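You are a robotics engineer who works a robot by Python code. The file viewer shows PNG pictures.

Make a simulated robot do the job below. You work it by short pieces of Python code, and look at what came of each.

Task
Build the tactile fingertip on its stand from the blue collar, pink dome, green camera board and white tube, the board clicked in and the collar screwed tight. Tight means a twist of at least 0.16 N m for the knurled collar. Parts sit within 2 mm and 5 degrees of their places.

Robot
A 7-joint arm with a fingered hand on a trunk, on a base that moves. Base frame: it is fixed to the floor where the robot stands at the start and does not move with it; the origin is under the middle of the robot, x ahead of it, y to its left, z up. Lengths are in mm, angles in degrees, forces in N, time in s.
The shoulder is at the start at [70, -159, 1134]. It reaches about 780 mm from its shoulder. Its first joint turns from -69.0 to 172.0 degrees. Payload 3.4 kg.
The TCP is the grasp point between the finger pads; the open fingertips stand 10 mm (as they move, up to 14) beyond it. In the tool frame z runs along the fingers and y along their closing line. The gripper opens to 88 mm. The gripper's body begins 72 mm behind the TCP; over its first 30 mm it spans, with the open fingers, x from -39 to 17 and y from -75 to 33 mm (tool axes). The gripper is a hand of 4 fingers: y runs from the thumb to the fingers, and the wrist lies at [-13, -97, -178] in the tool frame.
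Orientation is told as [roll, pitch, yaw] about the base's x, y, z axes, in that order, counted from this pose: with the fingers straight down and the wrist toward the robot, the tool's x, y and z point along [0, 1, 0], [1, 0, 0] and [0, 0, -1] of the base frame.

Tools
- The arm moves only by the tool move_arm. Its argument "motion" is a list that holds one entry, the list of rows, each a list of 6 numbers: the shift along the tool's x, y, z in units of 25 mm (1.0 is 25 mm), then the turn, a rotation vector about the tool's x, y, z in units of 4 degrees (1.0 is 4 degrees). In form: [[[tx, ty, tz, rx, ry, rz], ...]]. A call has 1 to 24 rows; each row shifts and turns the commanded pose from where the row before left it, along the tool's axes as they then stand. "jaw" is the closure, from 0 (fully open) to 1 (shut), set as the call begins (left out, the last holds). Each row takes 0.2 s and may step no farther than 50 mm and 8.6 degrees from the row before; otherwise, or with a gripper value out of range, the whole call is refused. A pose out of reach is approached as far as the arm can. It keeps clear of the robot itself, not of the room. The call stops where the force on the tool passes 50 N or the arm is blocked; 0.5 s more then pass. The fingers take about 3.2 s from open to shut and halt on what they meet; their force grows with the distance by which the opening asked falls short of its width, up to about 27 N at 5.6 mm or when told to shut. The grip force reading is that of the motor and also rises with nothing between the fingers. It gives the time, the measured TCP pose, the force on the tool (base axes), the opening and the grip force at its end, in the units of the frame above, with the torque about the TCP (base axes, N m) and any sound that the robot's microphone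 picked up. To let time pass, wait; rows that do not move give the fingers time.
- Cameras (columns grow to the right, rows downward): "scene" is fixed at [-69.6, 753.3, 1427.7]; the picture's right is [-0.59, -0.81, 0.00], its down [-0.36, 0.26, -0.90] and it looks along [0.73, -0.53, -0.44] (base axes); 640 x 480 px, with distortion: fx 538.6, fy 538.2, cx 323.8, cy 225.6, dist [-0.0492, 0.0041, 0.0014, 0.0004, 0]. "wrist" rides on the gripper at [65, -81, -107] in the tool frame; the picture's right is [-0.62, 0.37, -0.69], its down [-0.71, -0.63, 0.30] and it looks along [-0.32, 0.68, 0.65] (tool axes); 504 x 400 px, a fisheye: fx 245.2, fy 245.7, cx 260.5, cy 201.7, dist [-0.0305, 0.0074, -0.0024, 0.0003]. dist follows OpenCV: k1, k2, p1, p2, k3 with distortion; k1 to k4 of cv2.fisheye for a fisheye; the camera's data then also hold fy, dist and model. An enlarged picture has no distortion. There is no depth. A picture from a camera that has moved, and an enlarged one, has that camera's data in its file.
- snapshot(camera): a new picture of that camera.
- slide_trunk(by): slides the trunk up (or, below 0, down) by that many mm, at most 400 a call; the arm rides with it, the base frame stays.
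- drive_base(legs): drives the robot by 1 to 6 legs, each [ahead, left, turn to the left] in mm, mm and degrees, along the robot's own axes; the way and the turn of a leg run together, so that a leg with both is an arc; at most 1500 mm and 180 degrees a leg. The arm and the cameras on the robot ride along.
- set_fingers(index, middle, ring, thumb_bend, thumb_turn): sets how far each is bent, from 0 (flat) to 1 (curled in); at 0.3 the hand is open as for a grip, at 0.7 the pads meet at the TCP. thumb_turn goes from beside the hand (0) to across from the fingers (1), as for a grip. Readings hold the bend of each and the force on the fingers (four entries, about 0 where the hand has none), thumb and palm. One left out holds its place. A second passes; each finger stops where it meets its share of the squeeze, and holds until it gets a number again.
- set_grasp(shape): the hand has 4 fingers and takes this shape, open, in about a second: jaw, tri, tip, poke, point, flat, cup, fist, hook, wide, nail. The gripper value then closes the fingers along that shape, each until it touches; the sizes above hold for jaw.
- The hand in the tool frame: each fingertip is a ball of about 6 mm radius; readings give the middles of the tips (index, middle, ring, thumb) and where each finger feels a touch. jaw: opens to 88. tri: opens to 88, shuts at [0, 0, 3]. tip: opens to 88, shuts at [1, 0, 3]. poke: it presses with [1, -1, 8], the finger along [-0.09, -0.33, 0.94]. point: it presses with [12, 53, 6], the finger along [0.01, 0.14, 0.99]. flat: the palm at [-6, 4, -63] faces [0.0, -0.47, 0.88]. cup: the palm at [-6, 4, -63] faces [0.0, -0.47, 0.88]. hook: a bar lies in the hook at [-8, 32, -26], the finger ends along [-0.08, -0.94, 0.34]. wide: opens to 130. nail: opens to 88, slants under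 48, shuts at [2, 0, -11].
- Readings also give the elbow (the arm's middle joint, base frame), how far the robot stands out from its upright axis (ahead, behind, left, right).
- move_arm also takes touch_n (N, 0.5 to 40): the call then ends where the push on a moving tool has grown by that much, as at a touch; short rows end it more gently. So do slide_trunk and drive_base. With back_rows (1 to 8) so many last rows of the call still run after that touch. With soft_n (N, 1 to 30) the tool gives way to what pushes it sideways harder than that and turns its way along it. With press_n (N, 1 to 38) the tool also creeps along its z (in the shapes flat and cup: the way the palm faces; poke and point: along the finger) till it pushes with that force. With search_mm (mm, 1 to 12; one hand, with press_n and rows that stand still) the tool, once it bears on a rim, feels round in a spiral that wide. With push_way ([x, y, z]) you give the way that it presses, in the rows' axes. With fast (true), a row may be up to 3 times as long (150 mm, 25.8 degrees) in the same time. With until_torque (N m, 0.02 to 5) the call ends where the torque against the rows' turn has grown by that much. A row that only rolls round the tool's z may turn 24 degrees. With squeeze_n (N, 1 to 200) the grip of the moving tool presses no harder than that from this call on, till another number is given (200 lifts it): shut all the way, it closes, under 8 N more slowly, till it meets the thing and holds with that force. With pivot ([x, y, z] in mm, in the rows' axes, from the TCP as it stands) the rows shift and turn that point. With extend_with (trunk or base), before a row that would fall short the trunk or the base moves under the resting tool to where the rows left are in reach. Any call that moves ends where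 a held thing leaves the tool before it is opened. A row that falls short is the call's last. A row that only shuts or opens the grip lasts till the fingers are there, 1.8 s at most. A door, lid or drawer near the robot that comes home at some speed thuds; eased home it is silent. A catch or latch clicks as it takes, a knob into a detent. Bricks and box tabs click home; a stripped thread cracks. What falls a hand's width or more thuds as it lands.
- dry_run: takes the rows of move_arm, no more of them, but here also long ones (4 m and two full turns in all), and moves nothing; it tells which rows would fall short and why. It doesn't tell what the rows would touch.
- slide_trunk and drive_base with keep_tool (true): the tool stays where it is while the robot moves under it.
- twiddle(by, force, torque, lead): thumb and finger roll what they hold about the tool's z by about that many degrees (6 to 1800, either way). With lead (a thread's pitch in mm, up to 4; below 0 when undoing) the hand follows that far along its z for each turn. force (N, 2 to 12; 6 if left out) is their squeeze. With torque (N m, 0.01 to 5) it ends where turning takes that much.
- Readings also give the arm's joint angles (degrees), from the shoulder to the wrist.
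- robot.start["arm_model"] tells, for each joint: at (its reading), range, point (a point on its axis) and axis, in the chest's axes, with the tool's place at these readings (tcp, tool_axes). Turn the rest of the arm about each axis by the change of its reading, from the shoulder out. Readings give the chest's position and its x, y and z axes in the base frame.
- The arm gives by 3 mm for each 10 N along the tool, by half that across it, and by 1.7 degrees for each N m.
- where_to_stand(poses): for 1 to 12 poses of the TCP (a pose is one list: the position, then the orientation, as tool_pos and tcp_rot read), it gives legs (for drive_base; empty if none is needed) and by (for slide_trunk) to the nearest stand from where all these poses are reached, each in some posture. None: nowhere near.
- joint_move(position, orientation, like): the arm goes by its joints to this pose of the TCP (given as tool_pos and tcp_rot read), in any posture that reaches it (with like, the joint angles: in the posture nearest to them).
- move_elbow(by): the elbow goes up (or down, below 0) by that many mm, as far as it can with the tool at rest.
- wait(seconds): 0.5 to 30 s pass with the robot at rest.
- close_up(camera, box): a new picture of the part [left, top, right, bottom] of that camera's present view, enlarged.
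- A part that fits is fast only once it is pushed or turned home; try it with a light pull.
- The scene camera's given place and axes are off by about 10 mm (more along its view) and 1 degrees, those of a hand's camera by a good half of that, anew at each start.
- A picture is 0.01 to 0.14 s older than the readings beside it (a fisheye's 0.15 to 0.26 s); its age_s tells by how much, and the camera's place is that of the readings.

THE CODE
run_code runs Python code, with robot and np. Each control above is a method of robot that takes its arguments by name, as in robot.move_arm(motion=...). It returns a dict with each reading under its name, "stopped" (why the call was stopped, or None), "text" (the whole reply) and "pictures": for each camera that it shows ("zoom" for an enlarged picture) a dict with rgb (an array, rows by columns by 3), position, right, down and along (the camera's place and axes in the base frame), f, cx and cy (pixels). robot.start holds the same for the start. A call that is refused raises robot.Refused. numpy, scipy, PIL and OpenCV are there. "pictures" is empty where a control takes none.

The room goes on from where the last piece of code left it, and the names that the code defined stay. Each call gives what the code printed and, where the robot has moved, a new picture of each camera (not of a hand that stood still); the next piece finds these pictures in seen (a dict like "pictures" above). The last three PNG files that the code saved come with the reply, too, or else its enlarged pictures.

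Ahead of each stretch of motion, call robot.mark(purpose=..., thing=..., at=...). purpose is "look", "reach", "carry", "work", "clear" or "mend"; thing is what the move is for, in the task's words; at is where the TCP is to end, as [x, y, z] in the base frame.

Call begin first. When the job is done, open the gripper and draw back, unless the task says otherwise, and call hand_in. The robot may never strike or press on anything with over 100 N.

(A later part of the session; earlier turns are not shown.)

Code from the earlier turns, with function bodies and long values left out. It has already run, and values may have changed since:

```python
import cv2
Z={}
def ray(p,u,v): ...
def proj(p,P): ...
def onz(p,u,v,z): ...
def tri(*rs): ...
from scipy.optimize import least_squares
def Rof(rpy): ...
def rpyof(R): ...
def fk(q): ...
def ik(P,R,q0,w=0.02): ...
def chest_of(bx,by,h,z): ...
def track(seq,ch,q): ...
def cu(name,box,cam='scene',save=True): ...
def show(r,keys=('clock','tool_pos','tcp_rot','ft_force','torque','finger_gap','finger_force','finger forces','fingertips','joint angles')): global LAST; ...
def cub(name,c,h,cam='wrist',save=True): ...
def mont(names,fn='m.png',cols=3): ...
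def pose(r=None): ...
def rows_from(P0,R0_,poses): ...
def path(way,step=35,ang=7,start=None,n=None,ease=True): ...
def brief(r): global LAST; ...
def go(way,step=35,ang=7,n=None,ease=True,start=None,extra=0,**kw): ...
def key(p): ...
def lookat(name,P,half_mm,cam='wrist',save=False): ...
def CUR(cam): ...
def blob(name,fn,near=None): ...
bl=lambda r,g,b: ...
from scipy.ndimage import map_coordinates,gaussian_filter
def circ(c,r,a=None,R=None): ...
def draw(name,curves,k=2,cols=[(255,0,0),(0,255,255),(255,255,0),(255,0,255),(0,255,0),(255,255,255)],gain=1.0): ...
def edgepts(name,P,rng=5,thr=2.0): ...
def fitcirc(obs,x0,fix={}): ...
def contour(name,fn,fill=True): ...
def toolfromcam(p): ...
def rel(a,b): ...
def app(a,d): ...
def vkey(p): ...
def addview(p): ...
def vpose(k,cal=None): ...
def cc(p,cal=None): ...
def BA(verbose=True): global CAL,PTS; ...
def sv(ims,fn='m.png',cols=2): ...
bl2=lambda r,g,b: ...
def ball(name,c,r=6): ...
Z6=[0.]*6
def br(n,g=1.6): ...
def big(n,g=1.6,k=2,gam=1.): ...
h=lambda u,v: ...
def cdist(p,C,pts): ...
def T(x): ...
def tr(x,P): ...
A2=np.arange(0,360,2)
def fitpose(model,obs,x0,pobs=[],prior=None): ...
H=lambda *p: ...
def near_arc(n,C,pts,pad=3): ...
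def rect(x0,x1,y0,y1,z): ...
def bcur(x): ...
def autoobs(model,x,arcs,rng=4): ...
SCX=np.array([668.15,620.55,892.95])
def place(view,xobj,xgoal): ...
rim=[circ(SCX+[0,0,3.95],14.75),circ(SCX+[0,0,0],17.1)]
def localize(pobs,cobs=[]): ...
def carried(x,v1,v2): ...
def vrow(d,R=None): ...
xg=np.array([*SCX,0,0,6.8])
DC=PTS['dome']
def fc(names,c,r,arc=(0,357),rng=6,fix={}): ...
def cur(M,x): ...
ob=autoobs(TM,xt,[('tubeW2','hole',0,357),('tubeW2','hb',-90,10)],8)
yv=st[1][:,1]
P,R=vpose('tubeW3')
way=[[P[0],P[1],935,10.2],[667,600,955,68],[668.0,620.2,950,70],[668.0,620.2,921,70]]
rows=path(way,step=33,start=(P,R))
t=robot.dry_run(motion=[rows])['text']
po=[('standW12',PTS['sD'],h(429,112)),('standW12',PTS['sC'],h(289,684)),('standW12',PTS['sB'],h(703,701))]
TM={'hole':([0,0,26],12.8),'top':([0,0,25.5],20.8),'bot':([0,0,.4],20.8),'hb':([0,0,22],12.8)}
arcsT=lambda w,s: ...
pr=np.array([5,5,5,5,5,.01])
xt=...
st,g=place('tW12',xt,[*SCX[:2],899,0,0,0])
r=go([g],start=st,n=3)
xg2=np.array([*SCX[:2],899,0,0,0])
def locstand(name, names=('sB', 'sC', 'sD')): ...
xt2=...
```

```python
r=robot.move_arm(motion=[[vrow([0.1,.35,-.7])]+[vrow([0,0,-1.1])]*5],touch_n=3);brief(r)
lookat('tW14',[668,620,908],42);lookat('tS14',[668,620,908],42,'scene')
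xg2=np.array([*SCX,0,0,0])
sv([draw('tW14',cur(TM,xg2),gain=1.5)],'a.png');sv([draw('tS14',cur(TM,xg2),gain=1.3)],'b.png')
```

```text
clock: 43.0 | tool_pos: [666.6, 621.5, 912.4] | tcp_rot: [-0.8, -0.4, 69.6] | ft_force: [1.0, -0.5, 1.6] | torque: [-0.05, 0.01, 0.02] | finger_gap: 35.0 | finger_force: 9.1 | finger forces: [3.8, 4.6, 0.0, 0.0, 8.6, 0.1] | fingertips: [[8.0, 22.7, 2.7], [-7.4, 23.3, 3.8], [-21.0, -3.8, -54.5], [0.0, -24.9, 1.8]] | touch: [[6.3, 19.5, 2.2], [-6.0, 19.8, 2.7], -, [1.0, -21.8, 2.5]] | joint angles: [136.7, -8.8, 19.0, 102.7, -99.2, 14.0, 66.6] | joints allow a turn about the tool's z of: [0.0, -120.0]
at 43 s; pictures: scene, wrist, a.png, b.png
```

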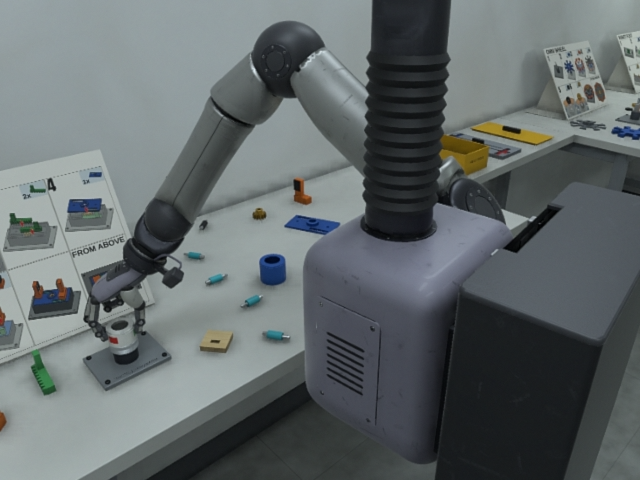

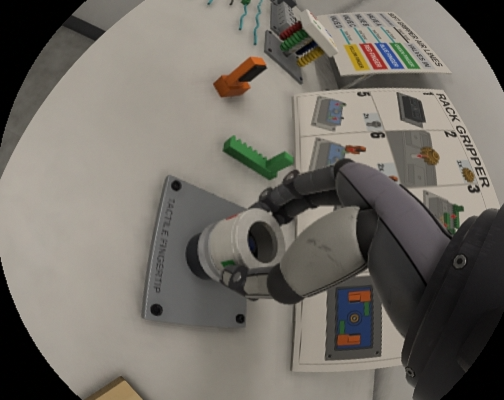

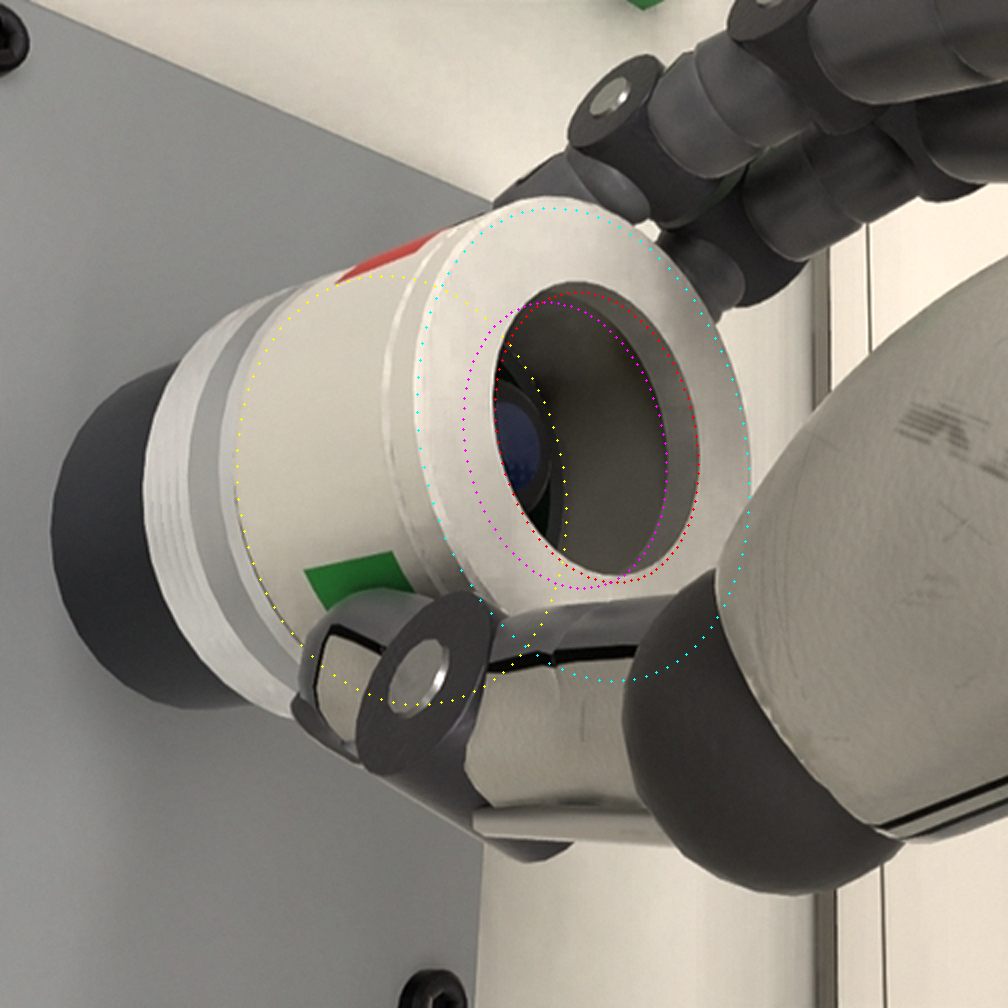

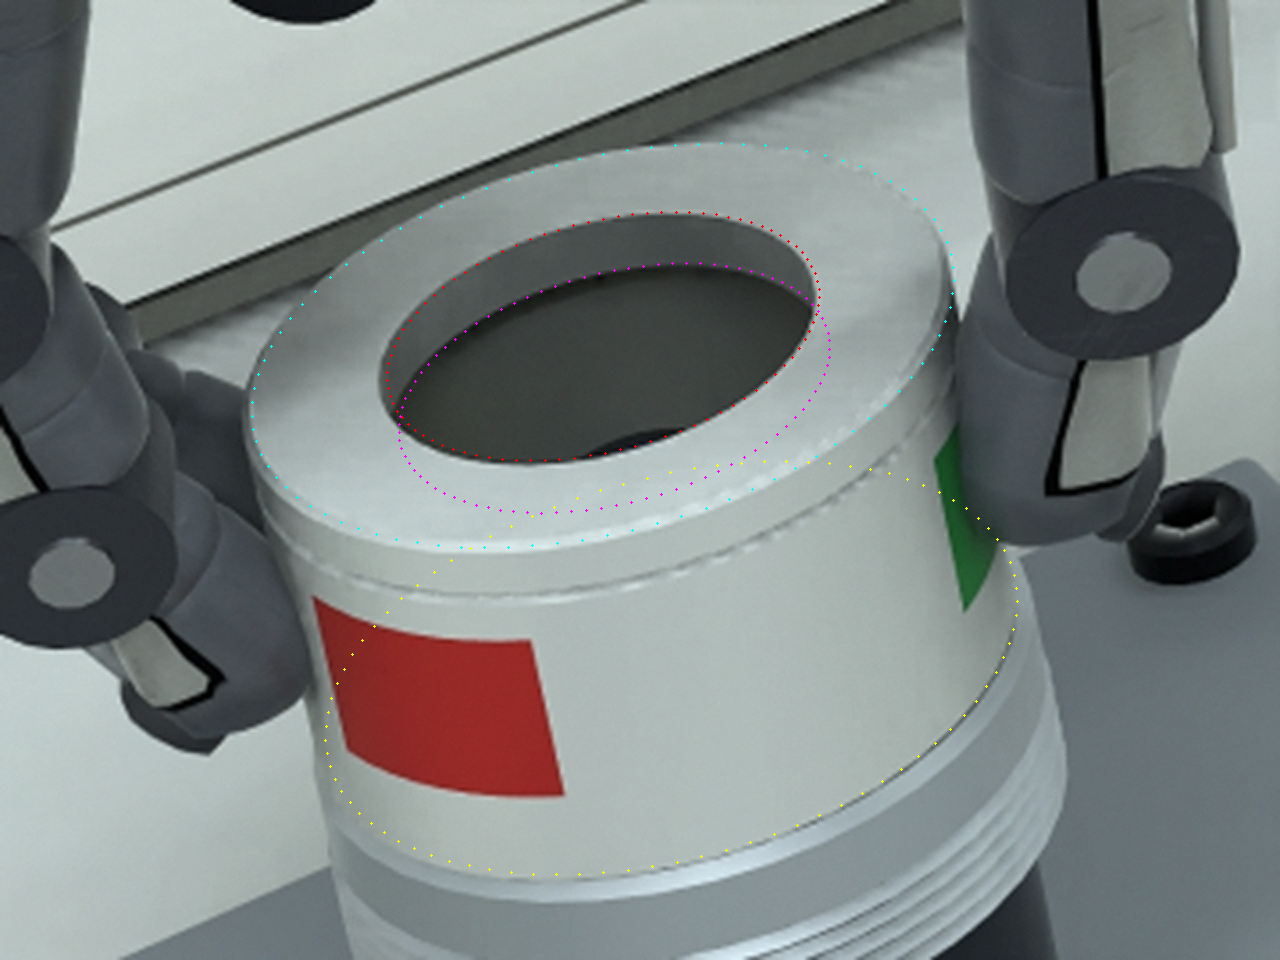

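```python
pink=lambda r,g,b:(r-g>28)&(r>60)&(b>g-2)
DM={'ft':([0,0,3],20.5),'fb':([0,0,0],20.5),'pb':([0,0,3],15)}
xd=np.array([*DC[:2],DC[2]-3,0,0,0])
arcsD=[('dome','ft',40,220),('dome','fb',60,200),('dome','pb',60,200),('domeW2','ft',30,190),('domeW2','fb',50,170),('domeW2','pb',40,180),('wdome','fb',160,270),('wdome','pb',140,290)]
for rng in (6,3): xd=fitpose(DM,autoobs(DM,xd,arcsD,rng),xd,prior=np.array([3,3,3,.01,.01,.01]))
sv([draw('domeW2',cur(DM,xd)+[ball('domeW2',xd[:3]+[0,0,14],15),circ([*xd[:2],849],12)],gain=1.5)],'a.png')
for uv in [(97,433),(165,455),(417,348)]: print(onz(cc('woodS'),*uv,849))
print(onz(cc('woodS'),339,270,889))
P,R=pose()
for y in (-20,-35):
    way=[[P[0],P[1],955,69],[680,250,960,20],[698,-140,955,y],[701,-158,940,y],[701,-158,869,y]]
    print(y,robot.dry_run(motion=[path(way,n=24)])['text'].split('\n')[0])
    way+=[[701,-158,950,y],[668,620,970,72],[668,620,934,72]]
    print(y,'back',robot.dry_run(motion=[path(way,n=24)])['text'].split('\n')[0])
```

```text
fit [ 701.85 -158.08  855.18   -0.     -0.     -0.  ] sd [0.05 0.06 0.04 0.01 0.01 0.01] res 0.74 4.3 391
fit [ 701.8  -158.12  855.16   -0.      0.     -0.  ] sd [0.05 0.06 0.04 0.01 0.01 0.01] res 0.67 2.2 382
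[866.81 -80.43 849.  ]
[831.33 -89.6  849.  ]
[ 851.5  -268.64  849.  ]
[ 875.39 -236.09  889.  ]
-20 every row is in reach
-20 back every row is in reach
-35 every row is in reach
-35 back every row is in reach
at 43 s; pictures: scene, wrist, a.png
```

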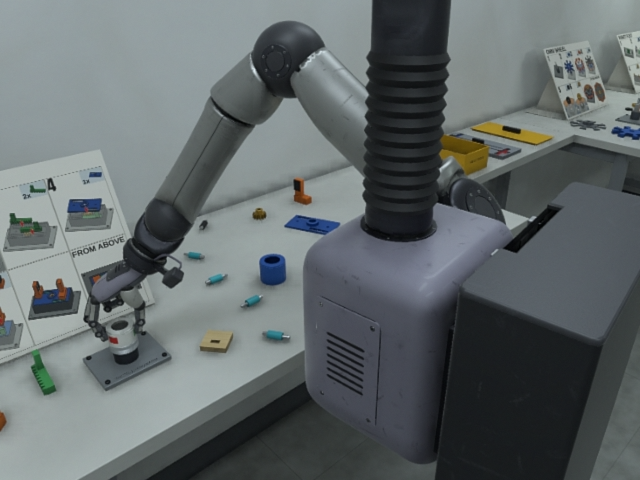

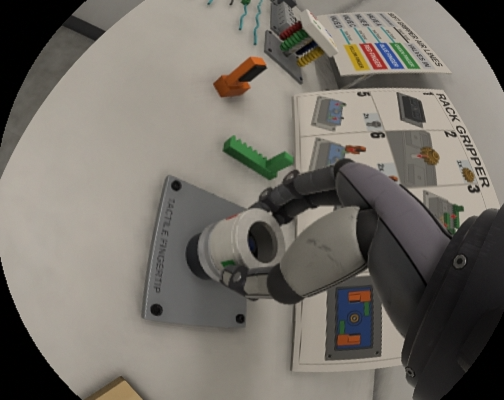

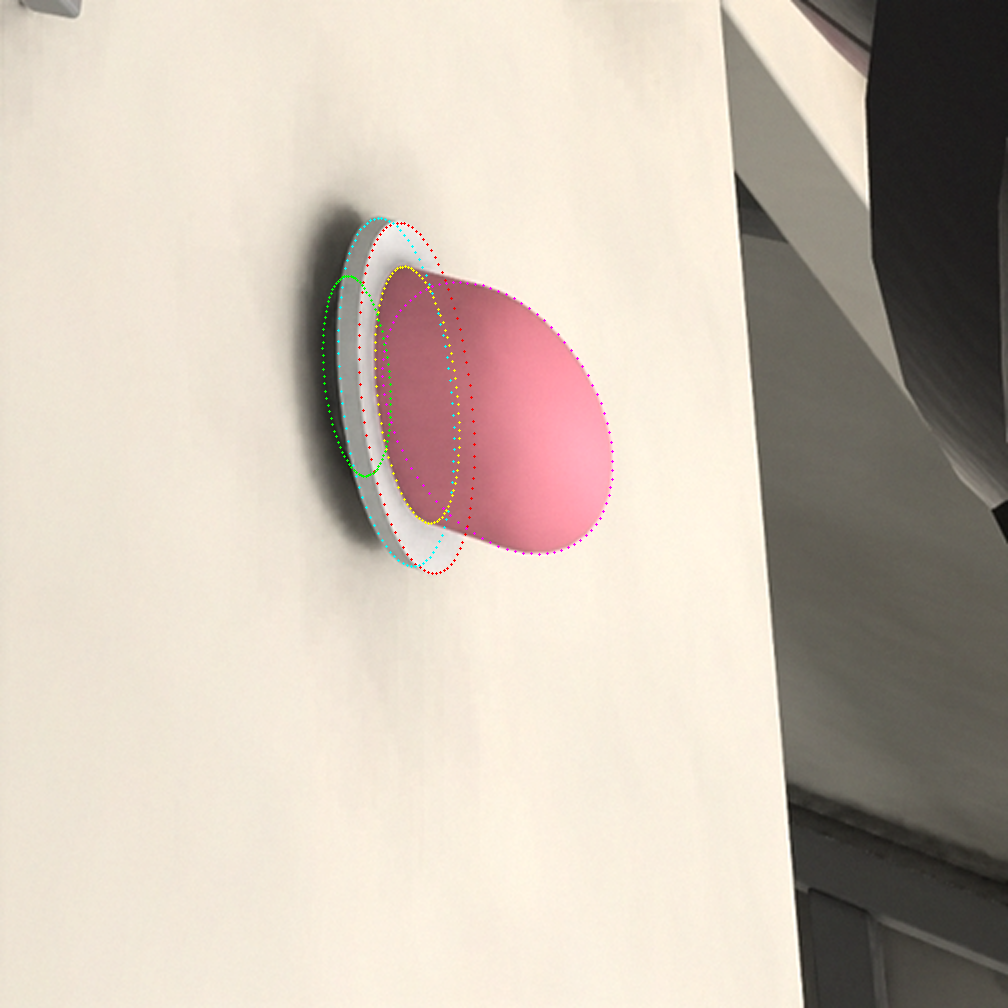

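```python
robot.mark(purpose='clear',thing='white tube',at=[667,621,950])
r=robot.move_arm(motion=[[Z6]],jaw=0.43);brief(r)
robot.mark(purpose='reach',thing='pink dome',at=[702,-158,869])
P,R=pose();P=np.array([667.5,621.3,911.])
a=rows_from(P,R,[(P+[0,0,8],R),(P+[0,0,24],R)])
b=path([[P[0],P[1],958,69],[680,250,960,20],[698,-140,955,-25],[701.8,-158.1,940,-25],[701.8,-158.1,900,-25]],start=(P+[0,0,24],R),n=22)
t=robot.dry_run(motion=[a+b])['text'];print(t,np.linalg.norm(np.array(b)[:,:3],axis=1).max()*25)
assert t.startswith('every')
r=robot.move_arm(motion=[a+b]);brief(r)
lookat('domeW3',[701.8,-158,865],36);lookat('tS15',[668,620,908],42,'scene')
def dcur(n,x): return cur(DM,x)+[ball(n,tr(x,[0,0,14])[0],15)]
sv([draw('domeW3',dcur('domeW3',xd),gain=1.5)],'a.png');sv([draw('tS15',cur(TM,xg2),gain=1.3)],'b.png')
```

```text
clock: 44.4 | tool_pos: [667.4, 622.1, 909.9] | tcp_rot: [-0.7, -0.3, 69.5] | ft_force: [-0.1, -0.4, 0.7] | mean force: [0.13, -0.24, 1.01] | torque: [0.02, -0.01, -0.02] | finger_gap: 49.7 | finger_force: 0.0 | finger forces: [0.1, 0.1, 0.0, 0.0, 0.1, 0.0] | fingertips: [[6.5, 29.5, 3.8], [-6.4, 31.0, 4.1], [-21.3, -6.8, -46.5], [-0.4, -32.2, 1.8]] | joint angles: [136.4, -8.7, 19.0, 102.6, -99.0, 14.0, 66.3] | joints allow a turn about the tool's z of: [0.0, -120.0]
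every row is in reach
fingertips at the last pose, as now bent (base frame): [[736.0, -164.0, 896.0], [731.0, -177.0, 896.0], [692.0, -174.0, 947.0], [677.0, -144.0, 898.0]] 40.81378930694362
clock: 50.9 | tool_pos: [707.4, -157.5, 902.5] | tcp_rot: [0.0, -0.3, -24.6] | ft_force: [0.2, -0.1, 0.0] | torque: [0.01, -0.01, 0.02] | finger_gap: 49.9 | finger_force: 0.0 | finger forces: [0.0, 0.1, 0.0, 0.0, 0.0, 0.0] | fingertips: [[6.5, 29.5, 3.8], [-6.4, 31.0, 4.1], [-21.3, -6.8, -46.5], [-0.4, -32.2, 1.8]] | joint angles: [126.5, 48.5, -58.7, 64.0, -102.1, 38.5, 101.7] | joints allow a turn about the tool's z of: [40.0, -40.0]
at 51 s; pictures: scene, wrist, a.png, b.png
```

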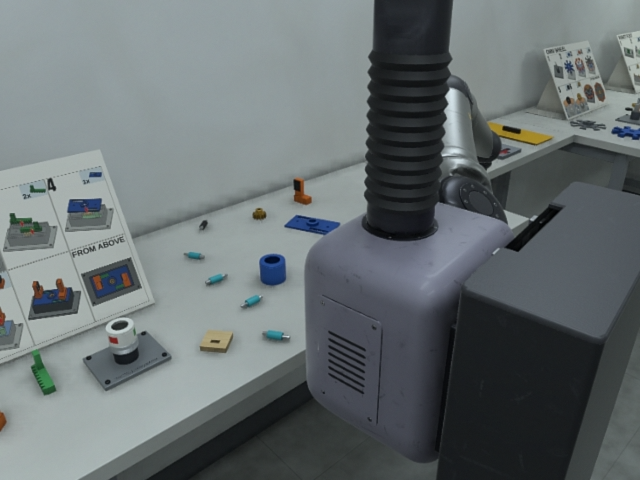

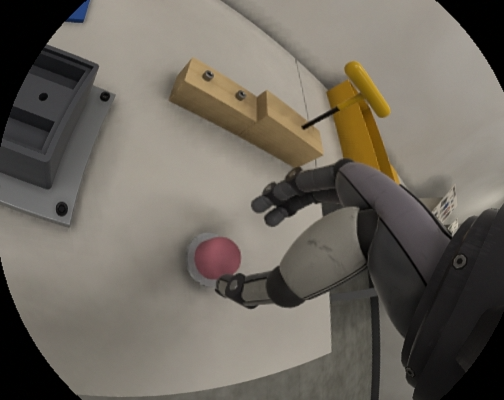

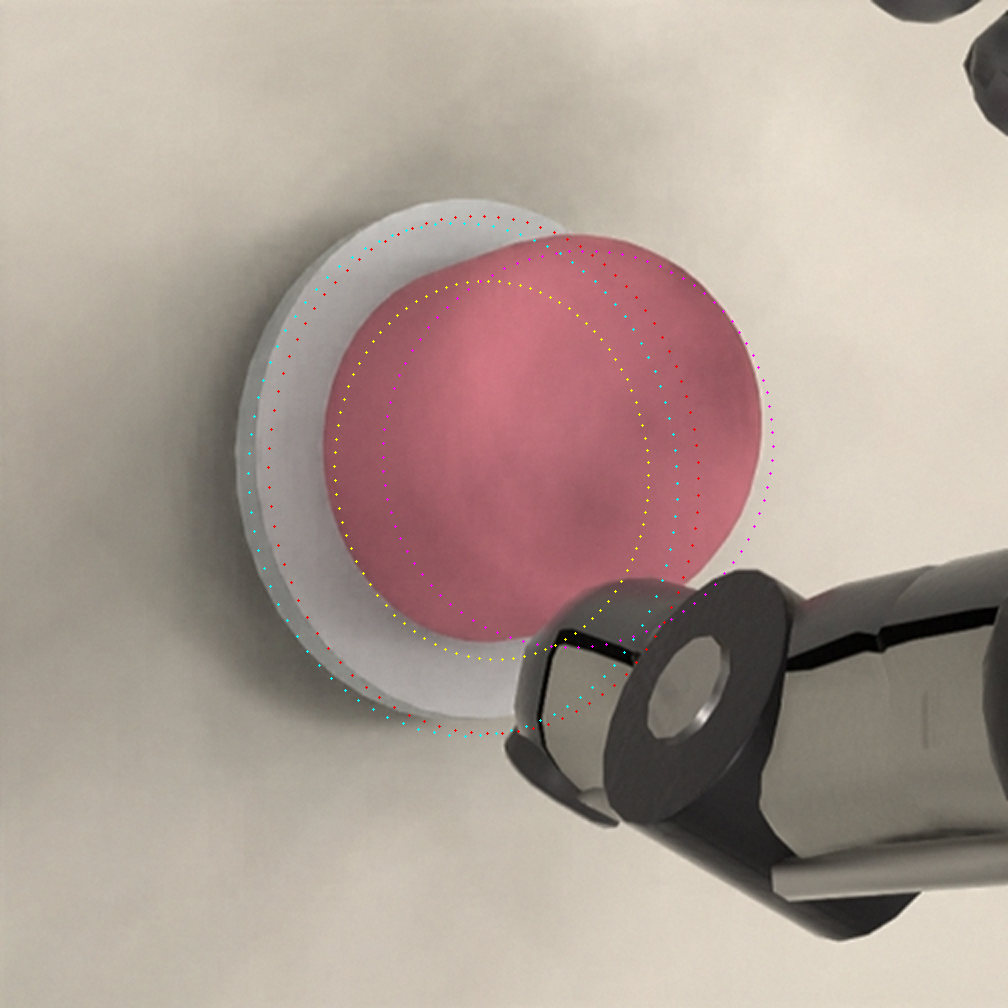

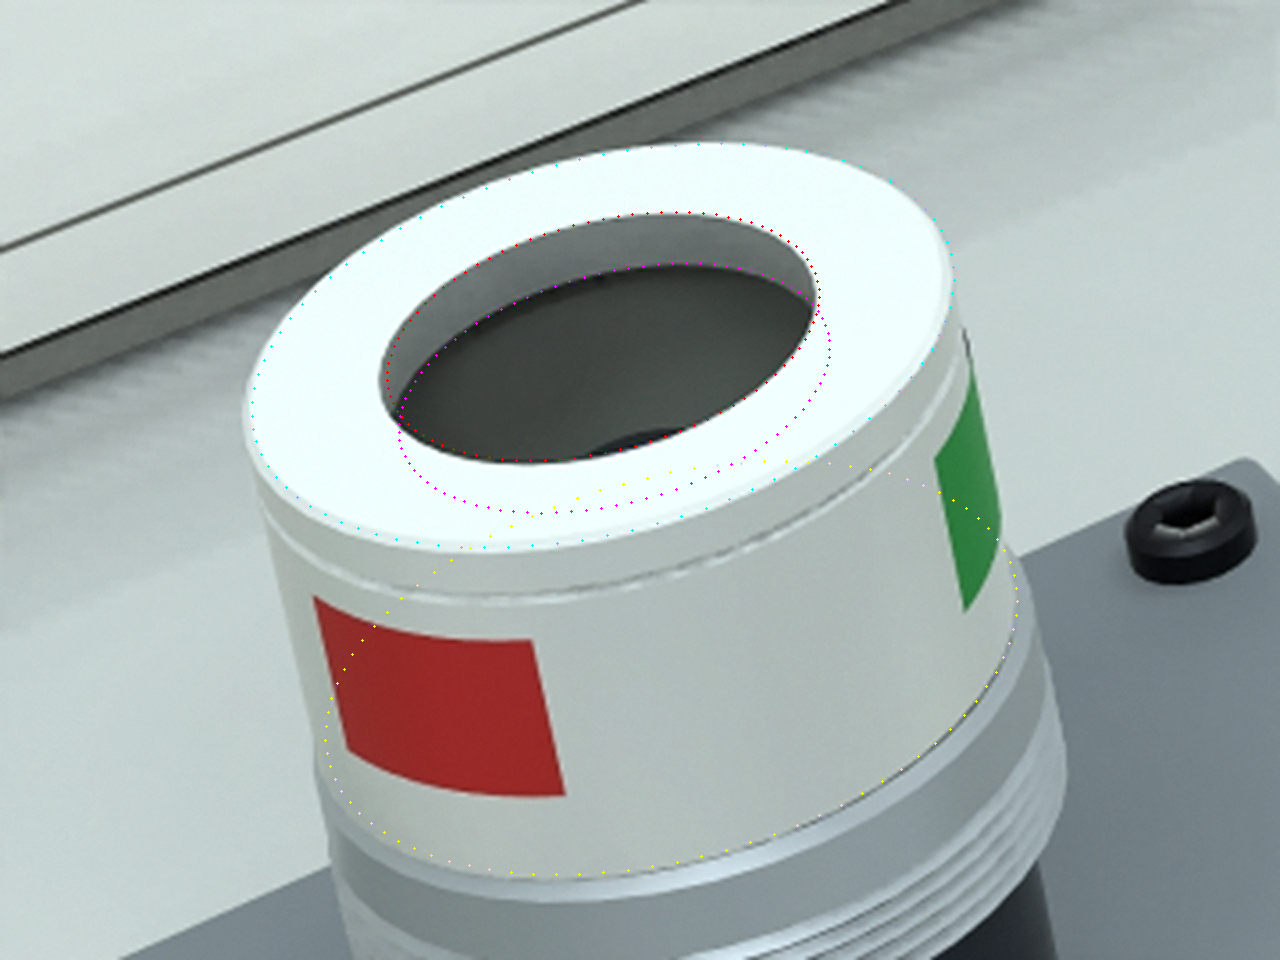

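```python
lookat('r3W',PTS['r3'],22);lookat('r4W',PTS['r4'],22)
def screwobs(name,s):
    p=cc(name);c=PTS[s];uv=proj(p,np.r_[circ(c-[0,0,.3],4.2),circ(c-[0,0,2.8],4.25)])
    M=cv2.moments(cv2.convexHull(uv.astype(np.float32)));pc=np.array([M['m10'],M['m01']])/M['m00']
    g=Z[name]['rgb'].astype(float).mean(2);m=(gaussian_filter(g,.6)<48).astype(np.uint8)
    for k in cv2.findContours(m,cv2.RETR_EXTERNAL,cv2.CHAIN_APPROX_NONE)[0]:
        N=cv2.moments(cv2.convexHull(k))
        if .7*M['m00']<N['m00']<1.3*M['m00']:
            q=np.array([N['m10'],N['m01']])/N['m00']
            if np.linalg.norm(q-pc)<25: return [(name,c,proj(p,c)[0]+q-pc)]
    return []
po=screwobs('r3W','r3')+screwobs('r4W','r4');print(len(po))
man=[('domeW3','ft',H((465,198),(257,450),(470,717))),('domeW3','fb',H((235,455))),('domeW3','pb',H((323,445),(480,641),(380,302)))]
xd3=fitpose(DM,man,xd,prior=np.array([3,3,.3,.01,.01,.01]))
arcs=[('domeW3','ft',-20,25),('domeW3','ft',175,195),('domeW3','fb',60,150),('domeW3','pb',35,185)]
ob=autoobs(DM,xd3,arcs,3)
localize(po,[(n,tr(xd,circ(*DM[c],A2)),pp[::4]) for n,c,pp in ob])
xd3=fitpose(DM,ob,xd,prior=np.array([3,3,.3,.01,.01,.01]))
P,R=vpose('domeW3');print(P,R.T@(xd3[:3]-P))
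sv([draw('domeW3',dcur('domeW3',xd3),gain=1.5)],'a.png')
xts=xg2.copy()
for rng in (5,3): xts=fitpose(TM,autoobs(TM,xts,[('tS15','hole',0,357)],rng),xts,prior=np.array([3,3,.001,.001,.001,.001]))
```

```text
2
fit [ 702.86 -156.79  855.22   -0.      0.     -0.  ] sd [0.12 0.17 0.29 0.01 0.01 0.01] res 0.27 0.6 13
loc [-1.06 -1.17  0.24  0.01 -0.    0.1 ] [ 706.91 -158.92  902.24] [  0.    -0.25 -24.54] [ 4.44 -0.01 -4.6  -0.5 ] 0.19749747911348536
fit [ 701.68 -157.84  855.7    -0.      0.     -0.  ] sd [0.07 0.12 0.24 0.01 0.01 0.01] res 0.22 1.8 108
[ 706.91 -158.92  902.24] [-1.19 -5.41 46.52]
fit [668.06 620.89 892.95  -0.    -0.     0.  ] sd [0.03 0.03 0.   0.   0.   0.  ] res 0.66 1.9 119
fit [668.06 620.94 892.95  -0.    -0.     0.  ] sd [0.03 0.03 0.   0.   0.   0.  ] res 0.74 1.6 126
at 51 s; pictures: a.png
```

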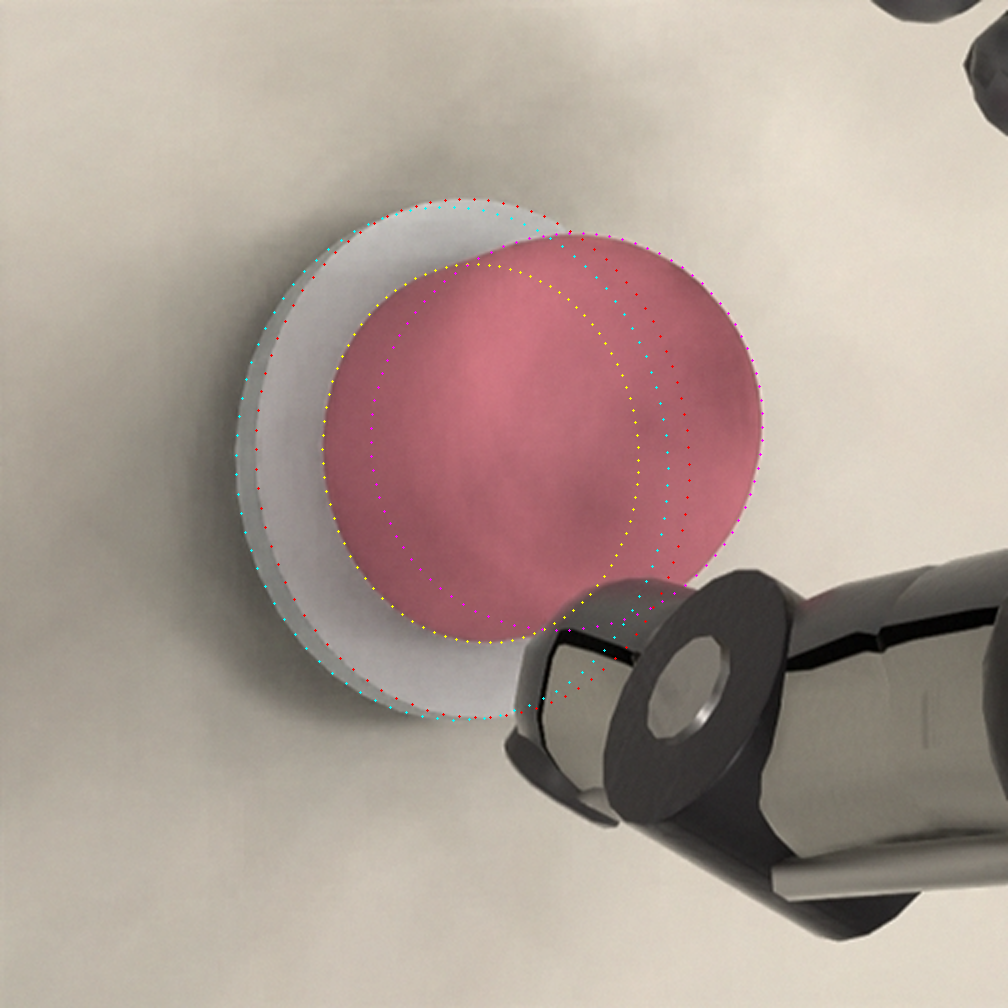

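```python
st=vpose('domeW3');g=xd3[:3]-.8*st[1][:,1]
r=go([[g[0],g[1],888,-24.6],[g[0],g[1],868.8,-24.6]],start=st,step=12,jaw=0.54)
lookat('domeW4',[701.8,-158,865],36)
xd4=xd3.copy()
arcs=[('domeW4','ft',5,25),('domeW4','fb',55,135),('domeW4','pb',35,130)]
for rng in (7,3): xd4=fitpose(DM,autoobs(DM,xd4,arcs,rng),xd4,prior=np.array([1,1,.5,.01,.01,.01]))
P,R=vpose('domeW4');print(P,R.T@(xd4[:3]-P))
sv([draw('domeW4',dcur('domeW4',xd4),gain=1.5)],'a.png')
```

```text
clock: 52.1 | tool_pos: [698.8, -155.8, 867.5] | tcp_rot: [0.0, 0.3, -24.6] | ft_force: [0.0, -0.3, 0.9] | torque: [0.02, 0.01, -0.01] | finger_gap: 41.0 | finger_force: 0.1 | finger forces: [0.0, 0.0, 0.0, 0.0, 0.0, 0.1] | fingertips: [[6.9, 25.5, 3.4], [-8.2, 26.3, 3.4], [-20.8, -4.9, -45.9], [1.0, -26.3, 2.5]] | joint angles: [123.5, 51.7, -54.1, 63.7, -100.1, 36.1, 97.4] | joints allow a turn about the tool's z of: [50.0, -30.0]
fit [ 703.27 -159.93  851.81   -0.      0.     -0.  ] sd [0.67 0.92 1.52 0.01 0.01 0.01] res 0.64 8.0 51
fit [ 703.46 -160.15  851.47   -0.      0.     -0.  ] sd [0.26 0.35 0.57 0.01 0.01 0.01] res 0.46 2.2 43
[ 698.97 -156.05  867.64] [-1.88  5.88 16.13]
at 52 s; pictures: scene, wrist, a.png
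```

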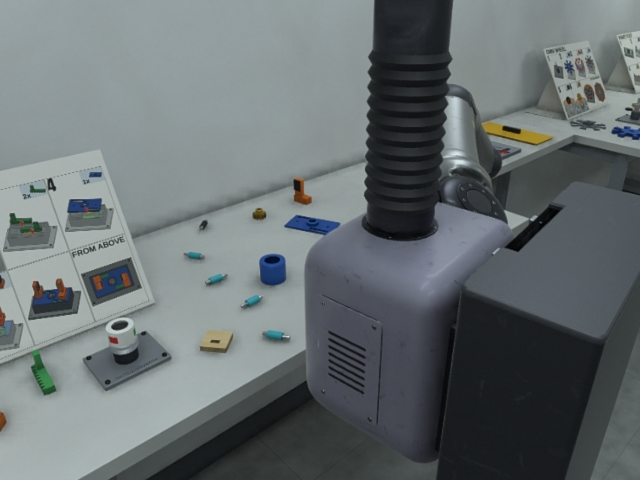

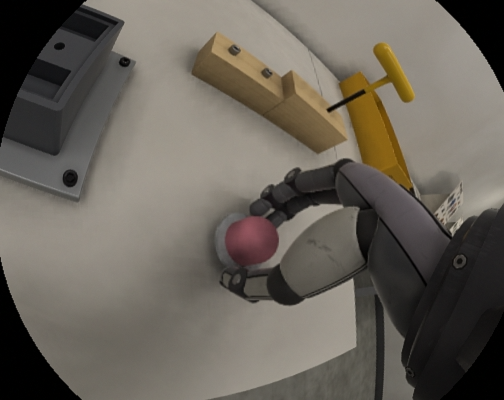

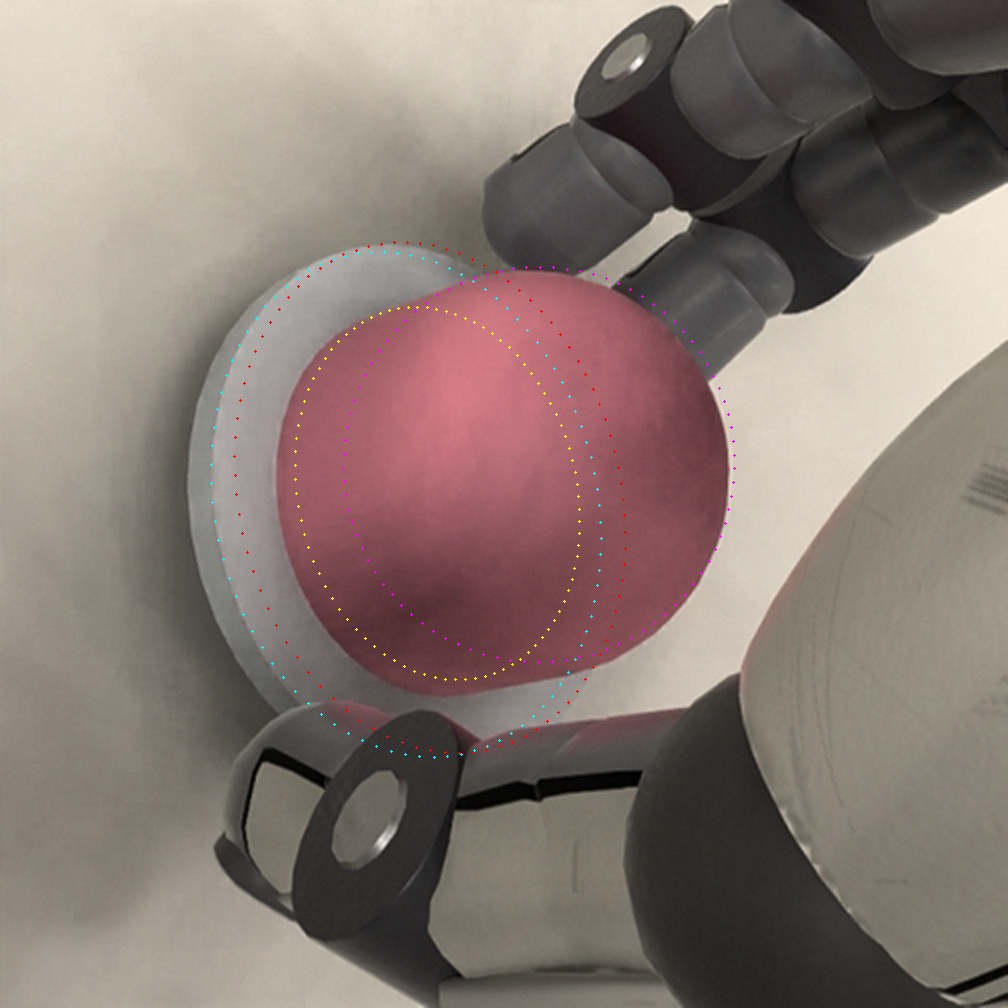

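```python
man=[('domeW4','ft',H((390,244),(213,470))),('domeW4','fb',H((188,470),(233,660))),('domeW4','pb',H((277,470),(450,695),(330,337),(340,645)))]
xd4=fitpose(DM,man,xd3,prior=np.array([3,3,1,.01,.01,.01]))
xd4=fitpose(DM,autoobs(DM,xd4,arcs+[('domeW4','pb',130,205)],3),xd4,prior=np.array([1,1,.5,.01,.01,.01]))
P,R=vpose('domeW4');print(P,R.T@(xd4[:3]-P))
sv([draw('domeW4',dcur('domeW4',xd4),gain=1.5)],'a.png')
```

```text
fit [ 700.85 -156.3   854.87   -0.      0.     -0.  ] sd [0.33 0.51 0.81 0.01 0.01 0.01] res 0.31 2.3 14
fit [ 700.91 -156.52  854.53   -0.      0.     -0.  ] sd [0.09 0.15 0.23 0.01 0.01 0.01] res 0.24 0.7 98
[ 698.97 -156.05  867.64] [ 0.37  2.03 13.1 ]
at 52 s; pictures: a.png
```

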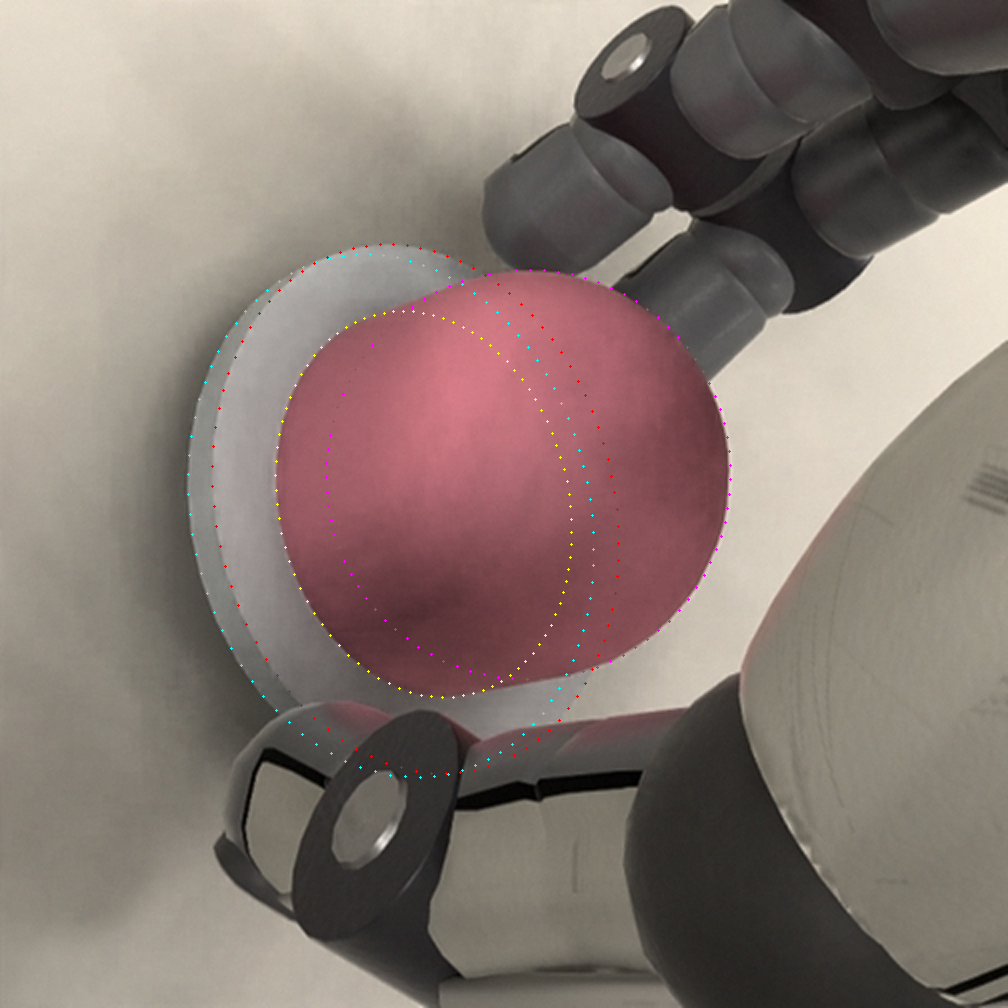

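```python
r=robot.move_arm(motion=[[[.3/25,1.2/25,-.4/25,0,0,0]]+[Z6]*2],jaw=1,squeeze_n=7);brief(r)
lookat('domeW5',[701.8,-158,865],36)
sv([draw('domeW5',dcur('domeW5',xd4),gain=1.5)],'a.png')
```

```text
clock: 53.2 | tool_pos: [699.7, -157.0, 868.4] | tcp_rot: [0.0, 0.2, -24.5] | ft_force: [0.5, 0.4, 1.2] | mean force: [0.43, 0.17, 0.74] | torque: [-0.01, -0.04, -0.03] | finger_gap: 25.7 | finger_force: 7.3 | finger forces: [1.6, 1.4, 0.0, 0.1, 2.9, 0.1] | fingertips: [[8.4, 16.9, 3.1], [-8.5, 18.6, 3.6], [-20.8, -4.9, -45.9], [0.1, -21.2, 2.7]] | touch: [[4.5, 16.8, 9.0], [-4.6, 18.2, 10.3], -, [-0.2, -16.7, 3.8]] | joint angles: [123.2, 51.8, -53.9, 63.3, -100.3, 36.2, 97.9] | joints allow a turn about the tool's z of: [50.0, -30.0]
at 53 s; pictures: scene, wrist, a.png
```

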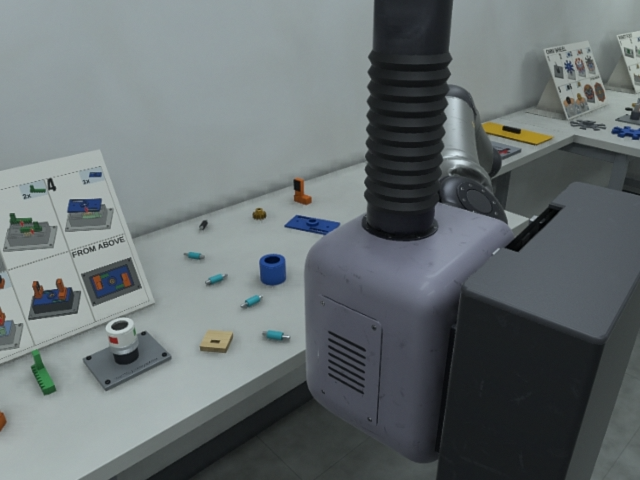

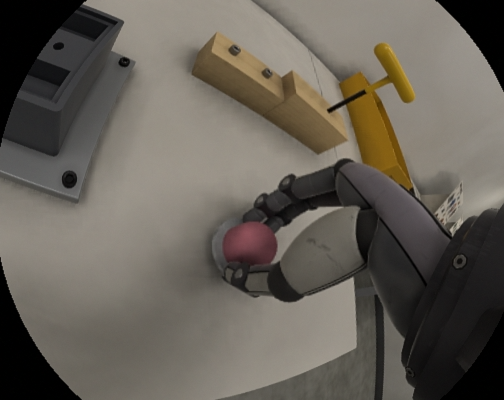

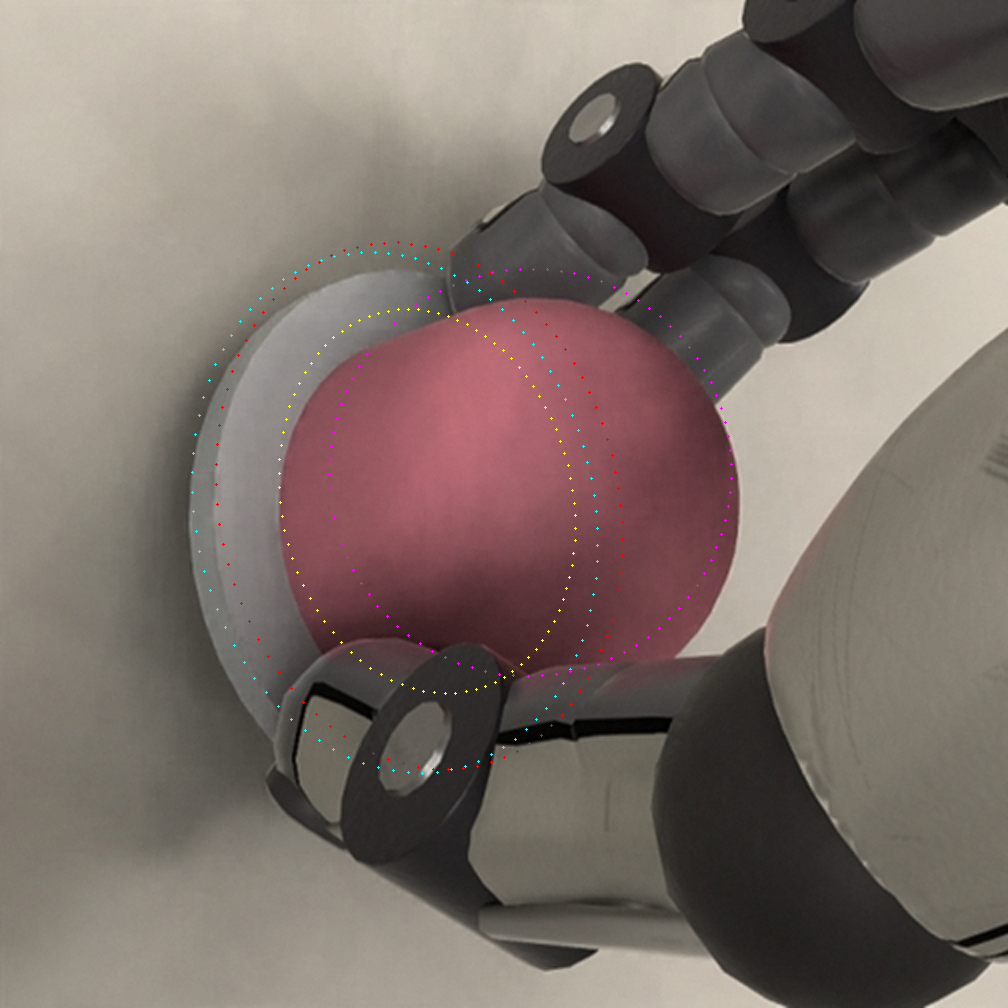

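```python
robot.mark(purpose='carry',thing='pink dome',at=[668,621,932])
r=robot.move_arm(motion=[[vrow([0,0,d]) for d in (.3,.7,1.5,3,5,6)]]);brief(r)
P,R=pose()
lookat('domeW6',P-[0,0,3],36)
def domefit(x,sil,arcs,prior,rng=3):
    ob=autoobs(DM,x,arcs,rng);cams={n:cc(n) for n in {o[0] for o in ob}|{s[0] for s in sil}}
    se=[]
    for n,a,b in sil:
        B=ball(n,tr(x,[0,0,14])[0],15);idx=np.arange(a//4,b//4)%90;se.append((n,edgepts(n,B[idx],rng+2,.8)))
    x0=x.copy()
    def f(x):
        r=[cdist(cams[n],tr(x,circ(*DM[c],A2)),pp) for n,c,pp in ob if len(pp)]+[cdist(cams[n],ball(n,tr(x,[0,0,14])[0],15),pp) for n,pp in se if len(pp)]
        return np.concatenate(r+[(x-x0)/prior])
    s=least_squares(f,x0,loss='soft_l1');print('dome',s.x,np.sqrt(np.diag(np.linalg.pinv(s.jac.T@s.jac))),np.median(abs(s.fun)).round(2),len(s.fun));return s.x
P,R=vpose(addview(Z['domeW6']))
xd6=np.r_[P+R@[-.8,-1.2,13.2],0,0,0]
sv([draw('domeW6',dcur('domeW6',xd6),gain=1.5)],'a.png')
```

```text
clock: 54.9 | tool_pos: [702.1, -156.3, 885.2] | tcp_rot: [0.0, 0.3, -24.6] | ft_force: [-0.7, 0.1, -1.1] | torque: [0.03, 0.02, -0.01] | finger_gap: 24.4 | finger_force: 7.0 | finger forces: [2.9, 3.8, 0.0, 0.0, 6.7, 0.0] | fingertips: [[7.2, 16.5, 3.9], [-8.5, 18.6, 3.6], [-21.4, -3.4, -54.8], [0.3, -20.7, 3.1]] | touch: [[3.6, 16.7, 9.1], [-4.0, 18.0, 10.0], -, [0.0, -17.2, 3.6]] | joint angles: [124.7, 50.0, -56.8, 64.1, -100.6, 37.8, 99.5] | joints allow a turn about the tool's z of: [50.0, -40.0]
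at 55 s; pictures: scene, wrist, a.png
```

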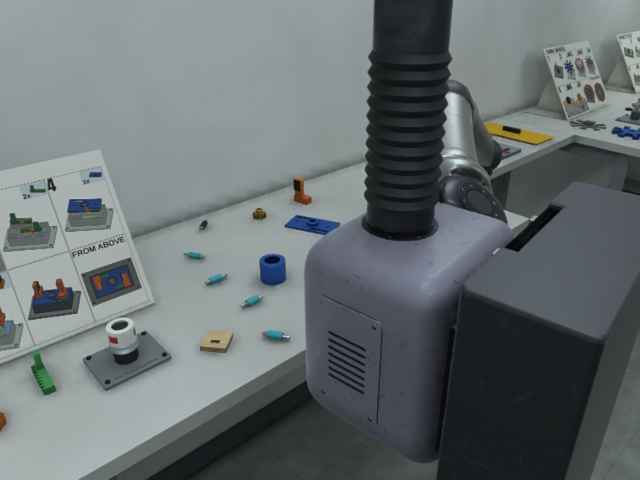

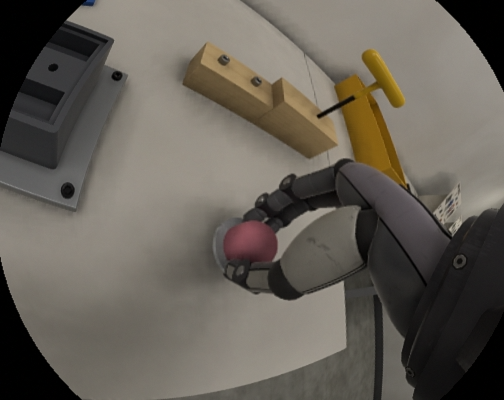

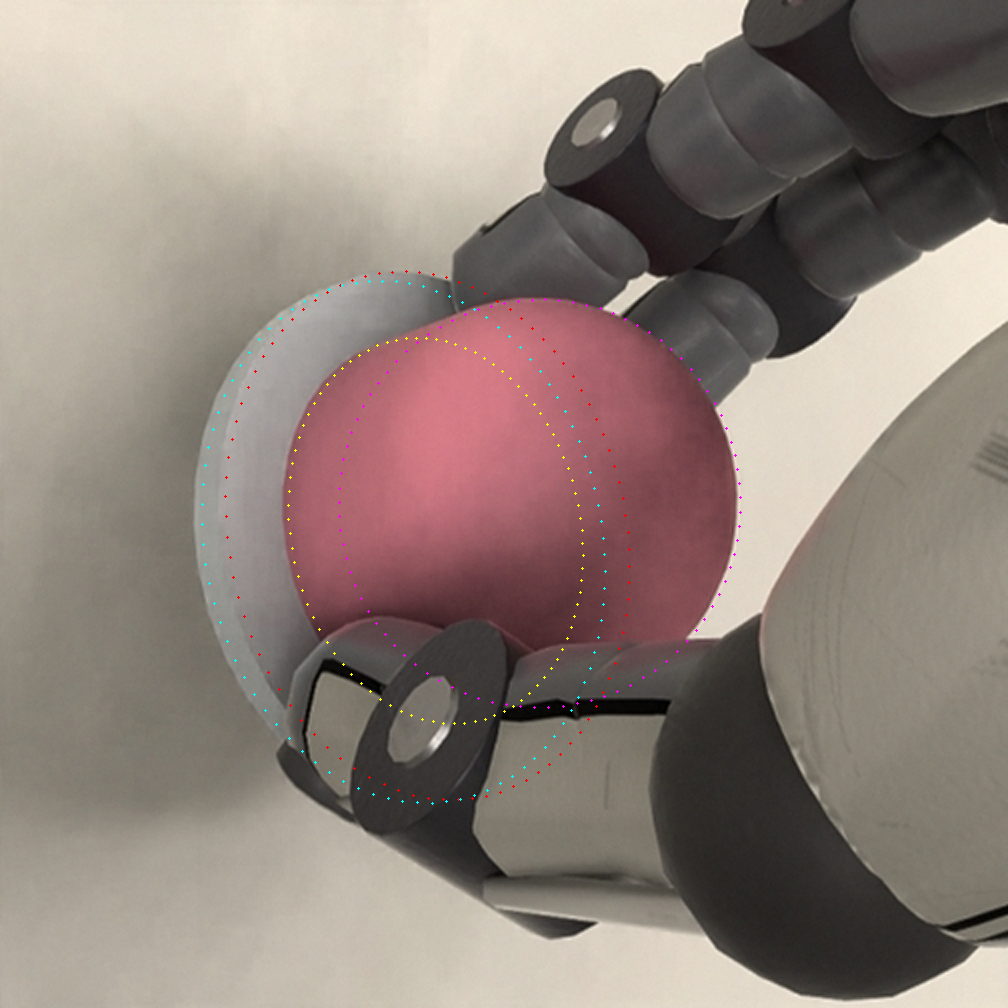

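```python
P=np.array([701.4,-157.5,885.2]);R=Rof([0,.2,-24.6])
way=[[P[0],P[1],955,-24.6],[680,250,968,22],[668.5,600,970,68],[668,621.5,968,70],[668,621.5,948,70]]
rows=path(way,start=(P,R),n=24);t=robot.dry_run(motion=[rows])['text'];print(t,np.linalg.norm(np.array(rows)[:,:3],axis=1).max()*25)
assert t.startswith('every')
r=robot.move_arm(motion=[rows]);brief(r)
cub('standW16',(195,255),85,save=False);lookat('dW16',[668,620,932],42);lookat('dS16',[668,620,935],42,'scene')
locstand('standW16')
xd7=carried(xd6,'domeW6','dW16');print(xd7)
tb=[circ(xts[:3]+[0,0,26],12.8)]
sv([draw('dW16',dcur('dW16',xd7)+tb,gain=1.5)],'a.png');sv([draw('dS16',dcur('dS16',xd7)+tb,gain=1.3)],'b.png')
```

```text
every row is in reach
fingertips at the last pose, as now bent (base frame): [[668.0, 641.0, 941.0], [683.0, 638.0, 941.0], [687.0, 612.0, 1000.0], [661.0, 603.0, 942.0]] 37.643610654832734
clock: 61.0 | tool_pos: [666.9, 624.4, 944.1] | tcp_rot: [0.0, 0.0, 70.1] | ft_force: [0.4, 0.3, 0.0] | torque: [-0.01, -0.01, 0.03] | finger_gap: 21.0 | finger_force: 7.2 | finger forces: [3.1, 2.9, 0.0, 0.0, 6.2, 0.0] | fingertips: [[8.0, 14.2, 4.7], [-6.6, 17.0, 2.5], [-21.4, -3.4, -54.8], [0.1, -18.5, 2.1]] | touch: [[6.2, 10.9, 3.9], [-5.4, 12.8, 3.6], -, [0.0, -13.7, 3.0]] | joint angles: [142.6, -12.0, 16.7, 102.2, -109.7, 20.2, 81.8] | joints allow a turn about the tool's z of: [50.0, -120.0]
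loc [-0.08  0.53  0.31  0.01  0.   -0.01] [667.58 624.42 944.22] [-0.04 -0.02 70.04] [ 0.05 -0.01 -0.19  0.02  0.32 -0.31] 0.10561997618453273
loc [-0.08  0.53  0.31  0.01  0.   -0.01] [667.58 624.42 944.22] [-0.04 -0.02 70.04] [ 0.05 -0.01 -0.19  0.02  0.32 -0.31] 0.10575794641491759
[667.93 623.02 931.02  -0.16  -0.22  94.69]
at 61 s; pictures: scene, wrist, a.png, b.png
```

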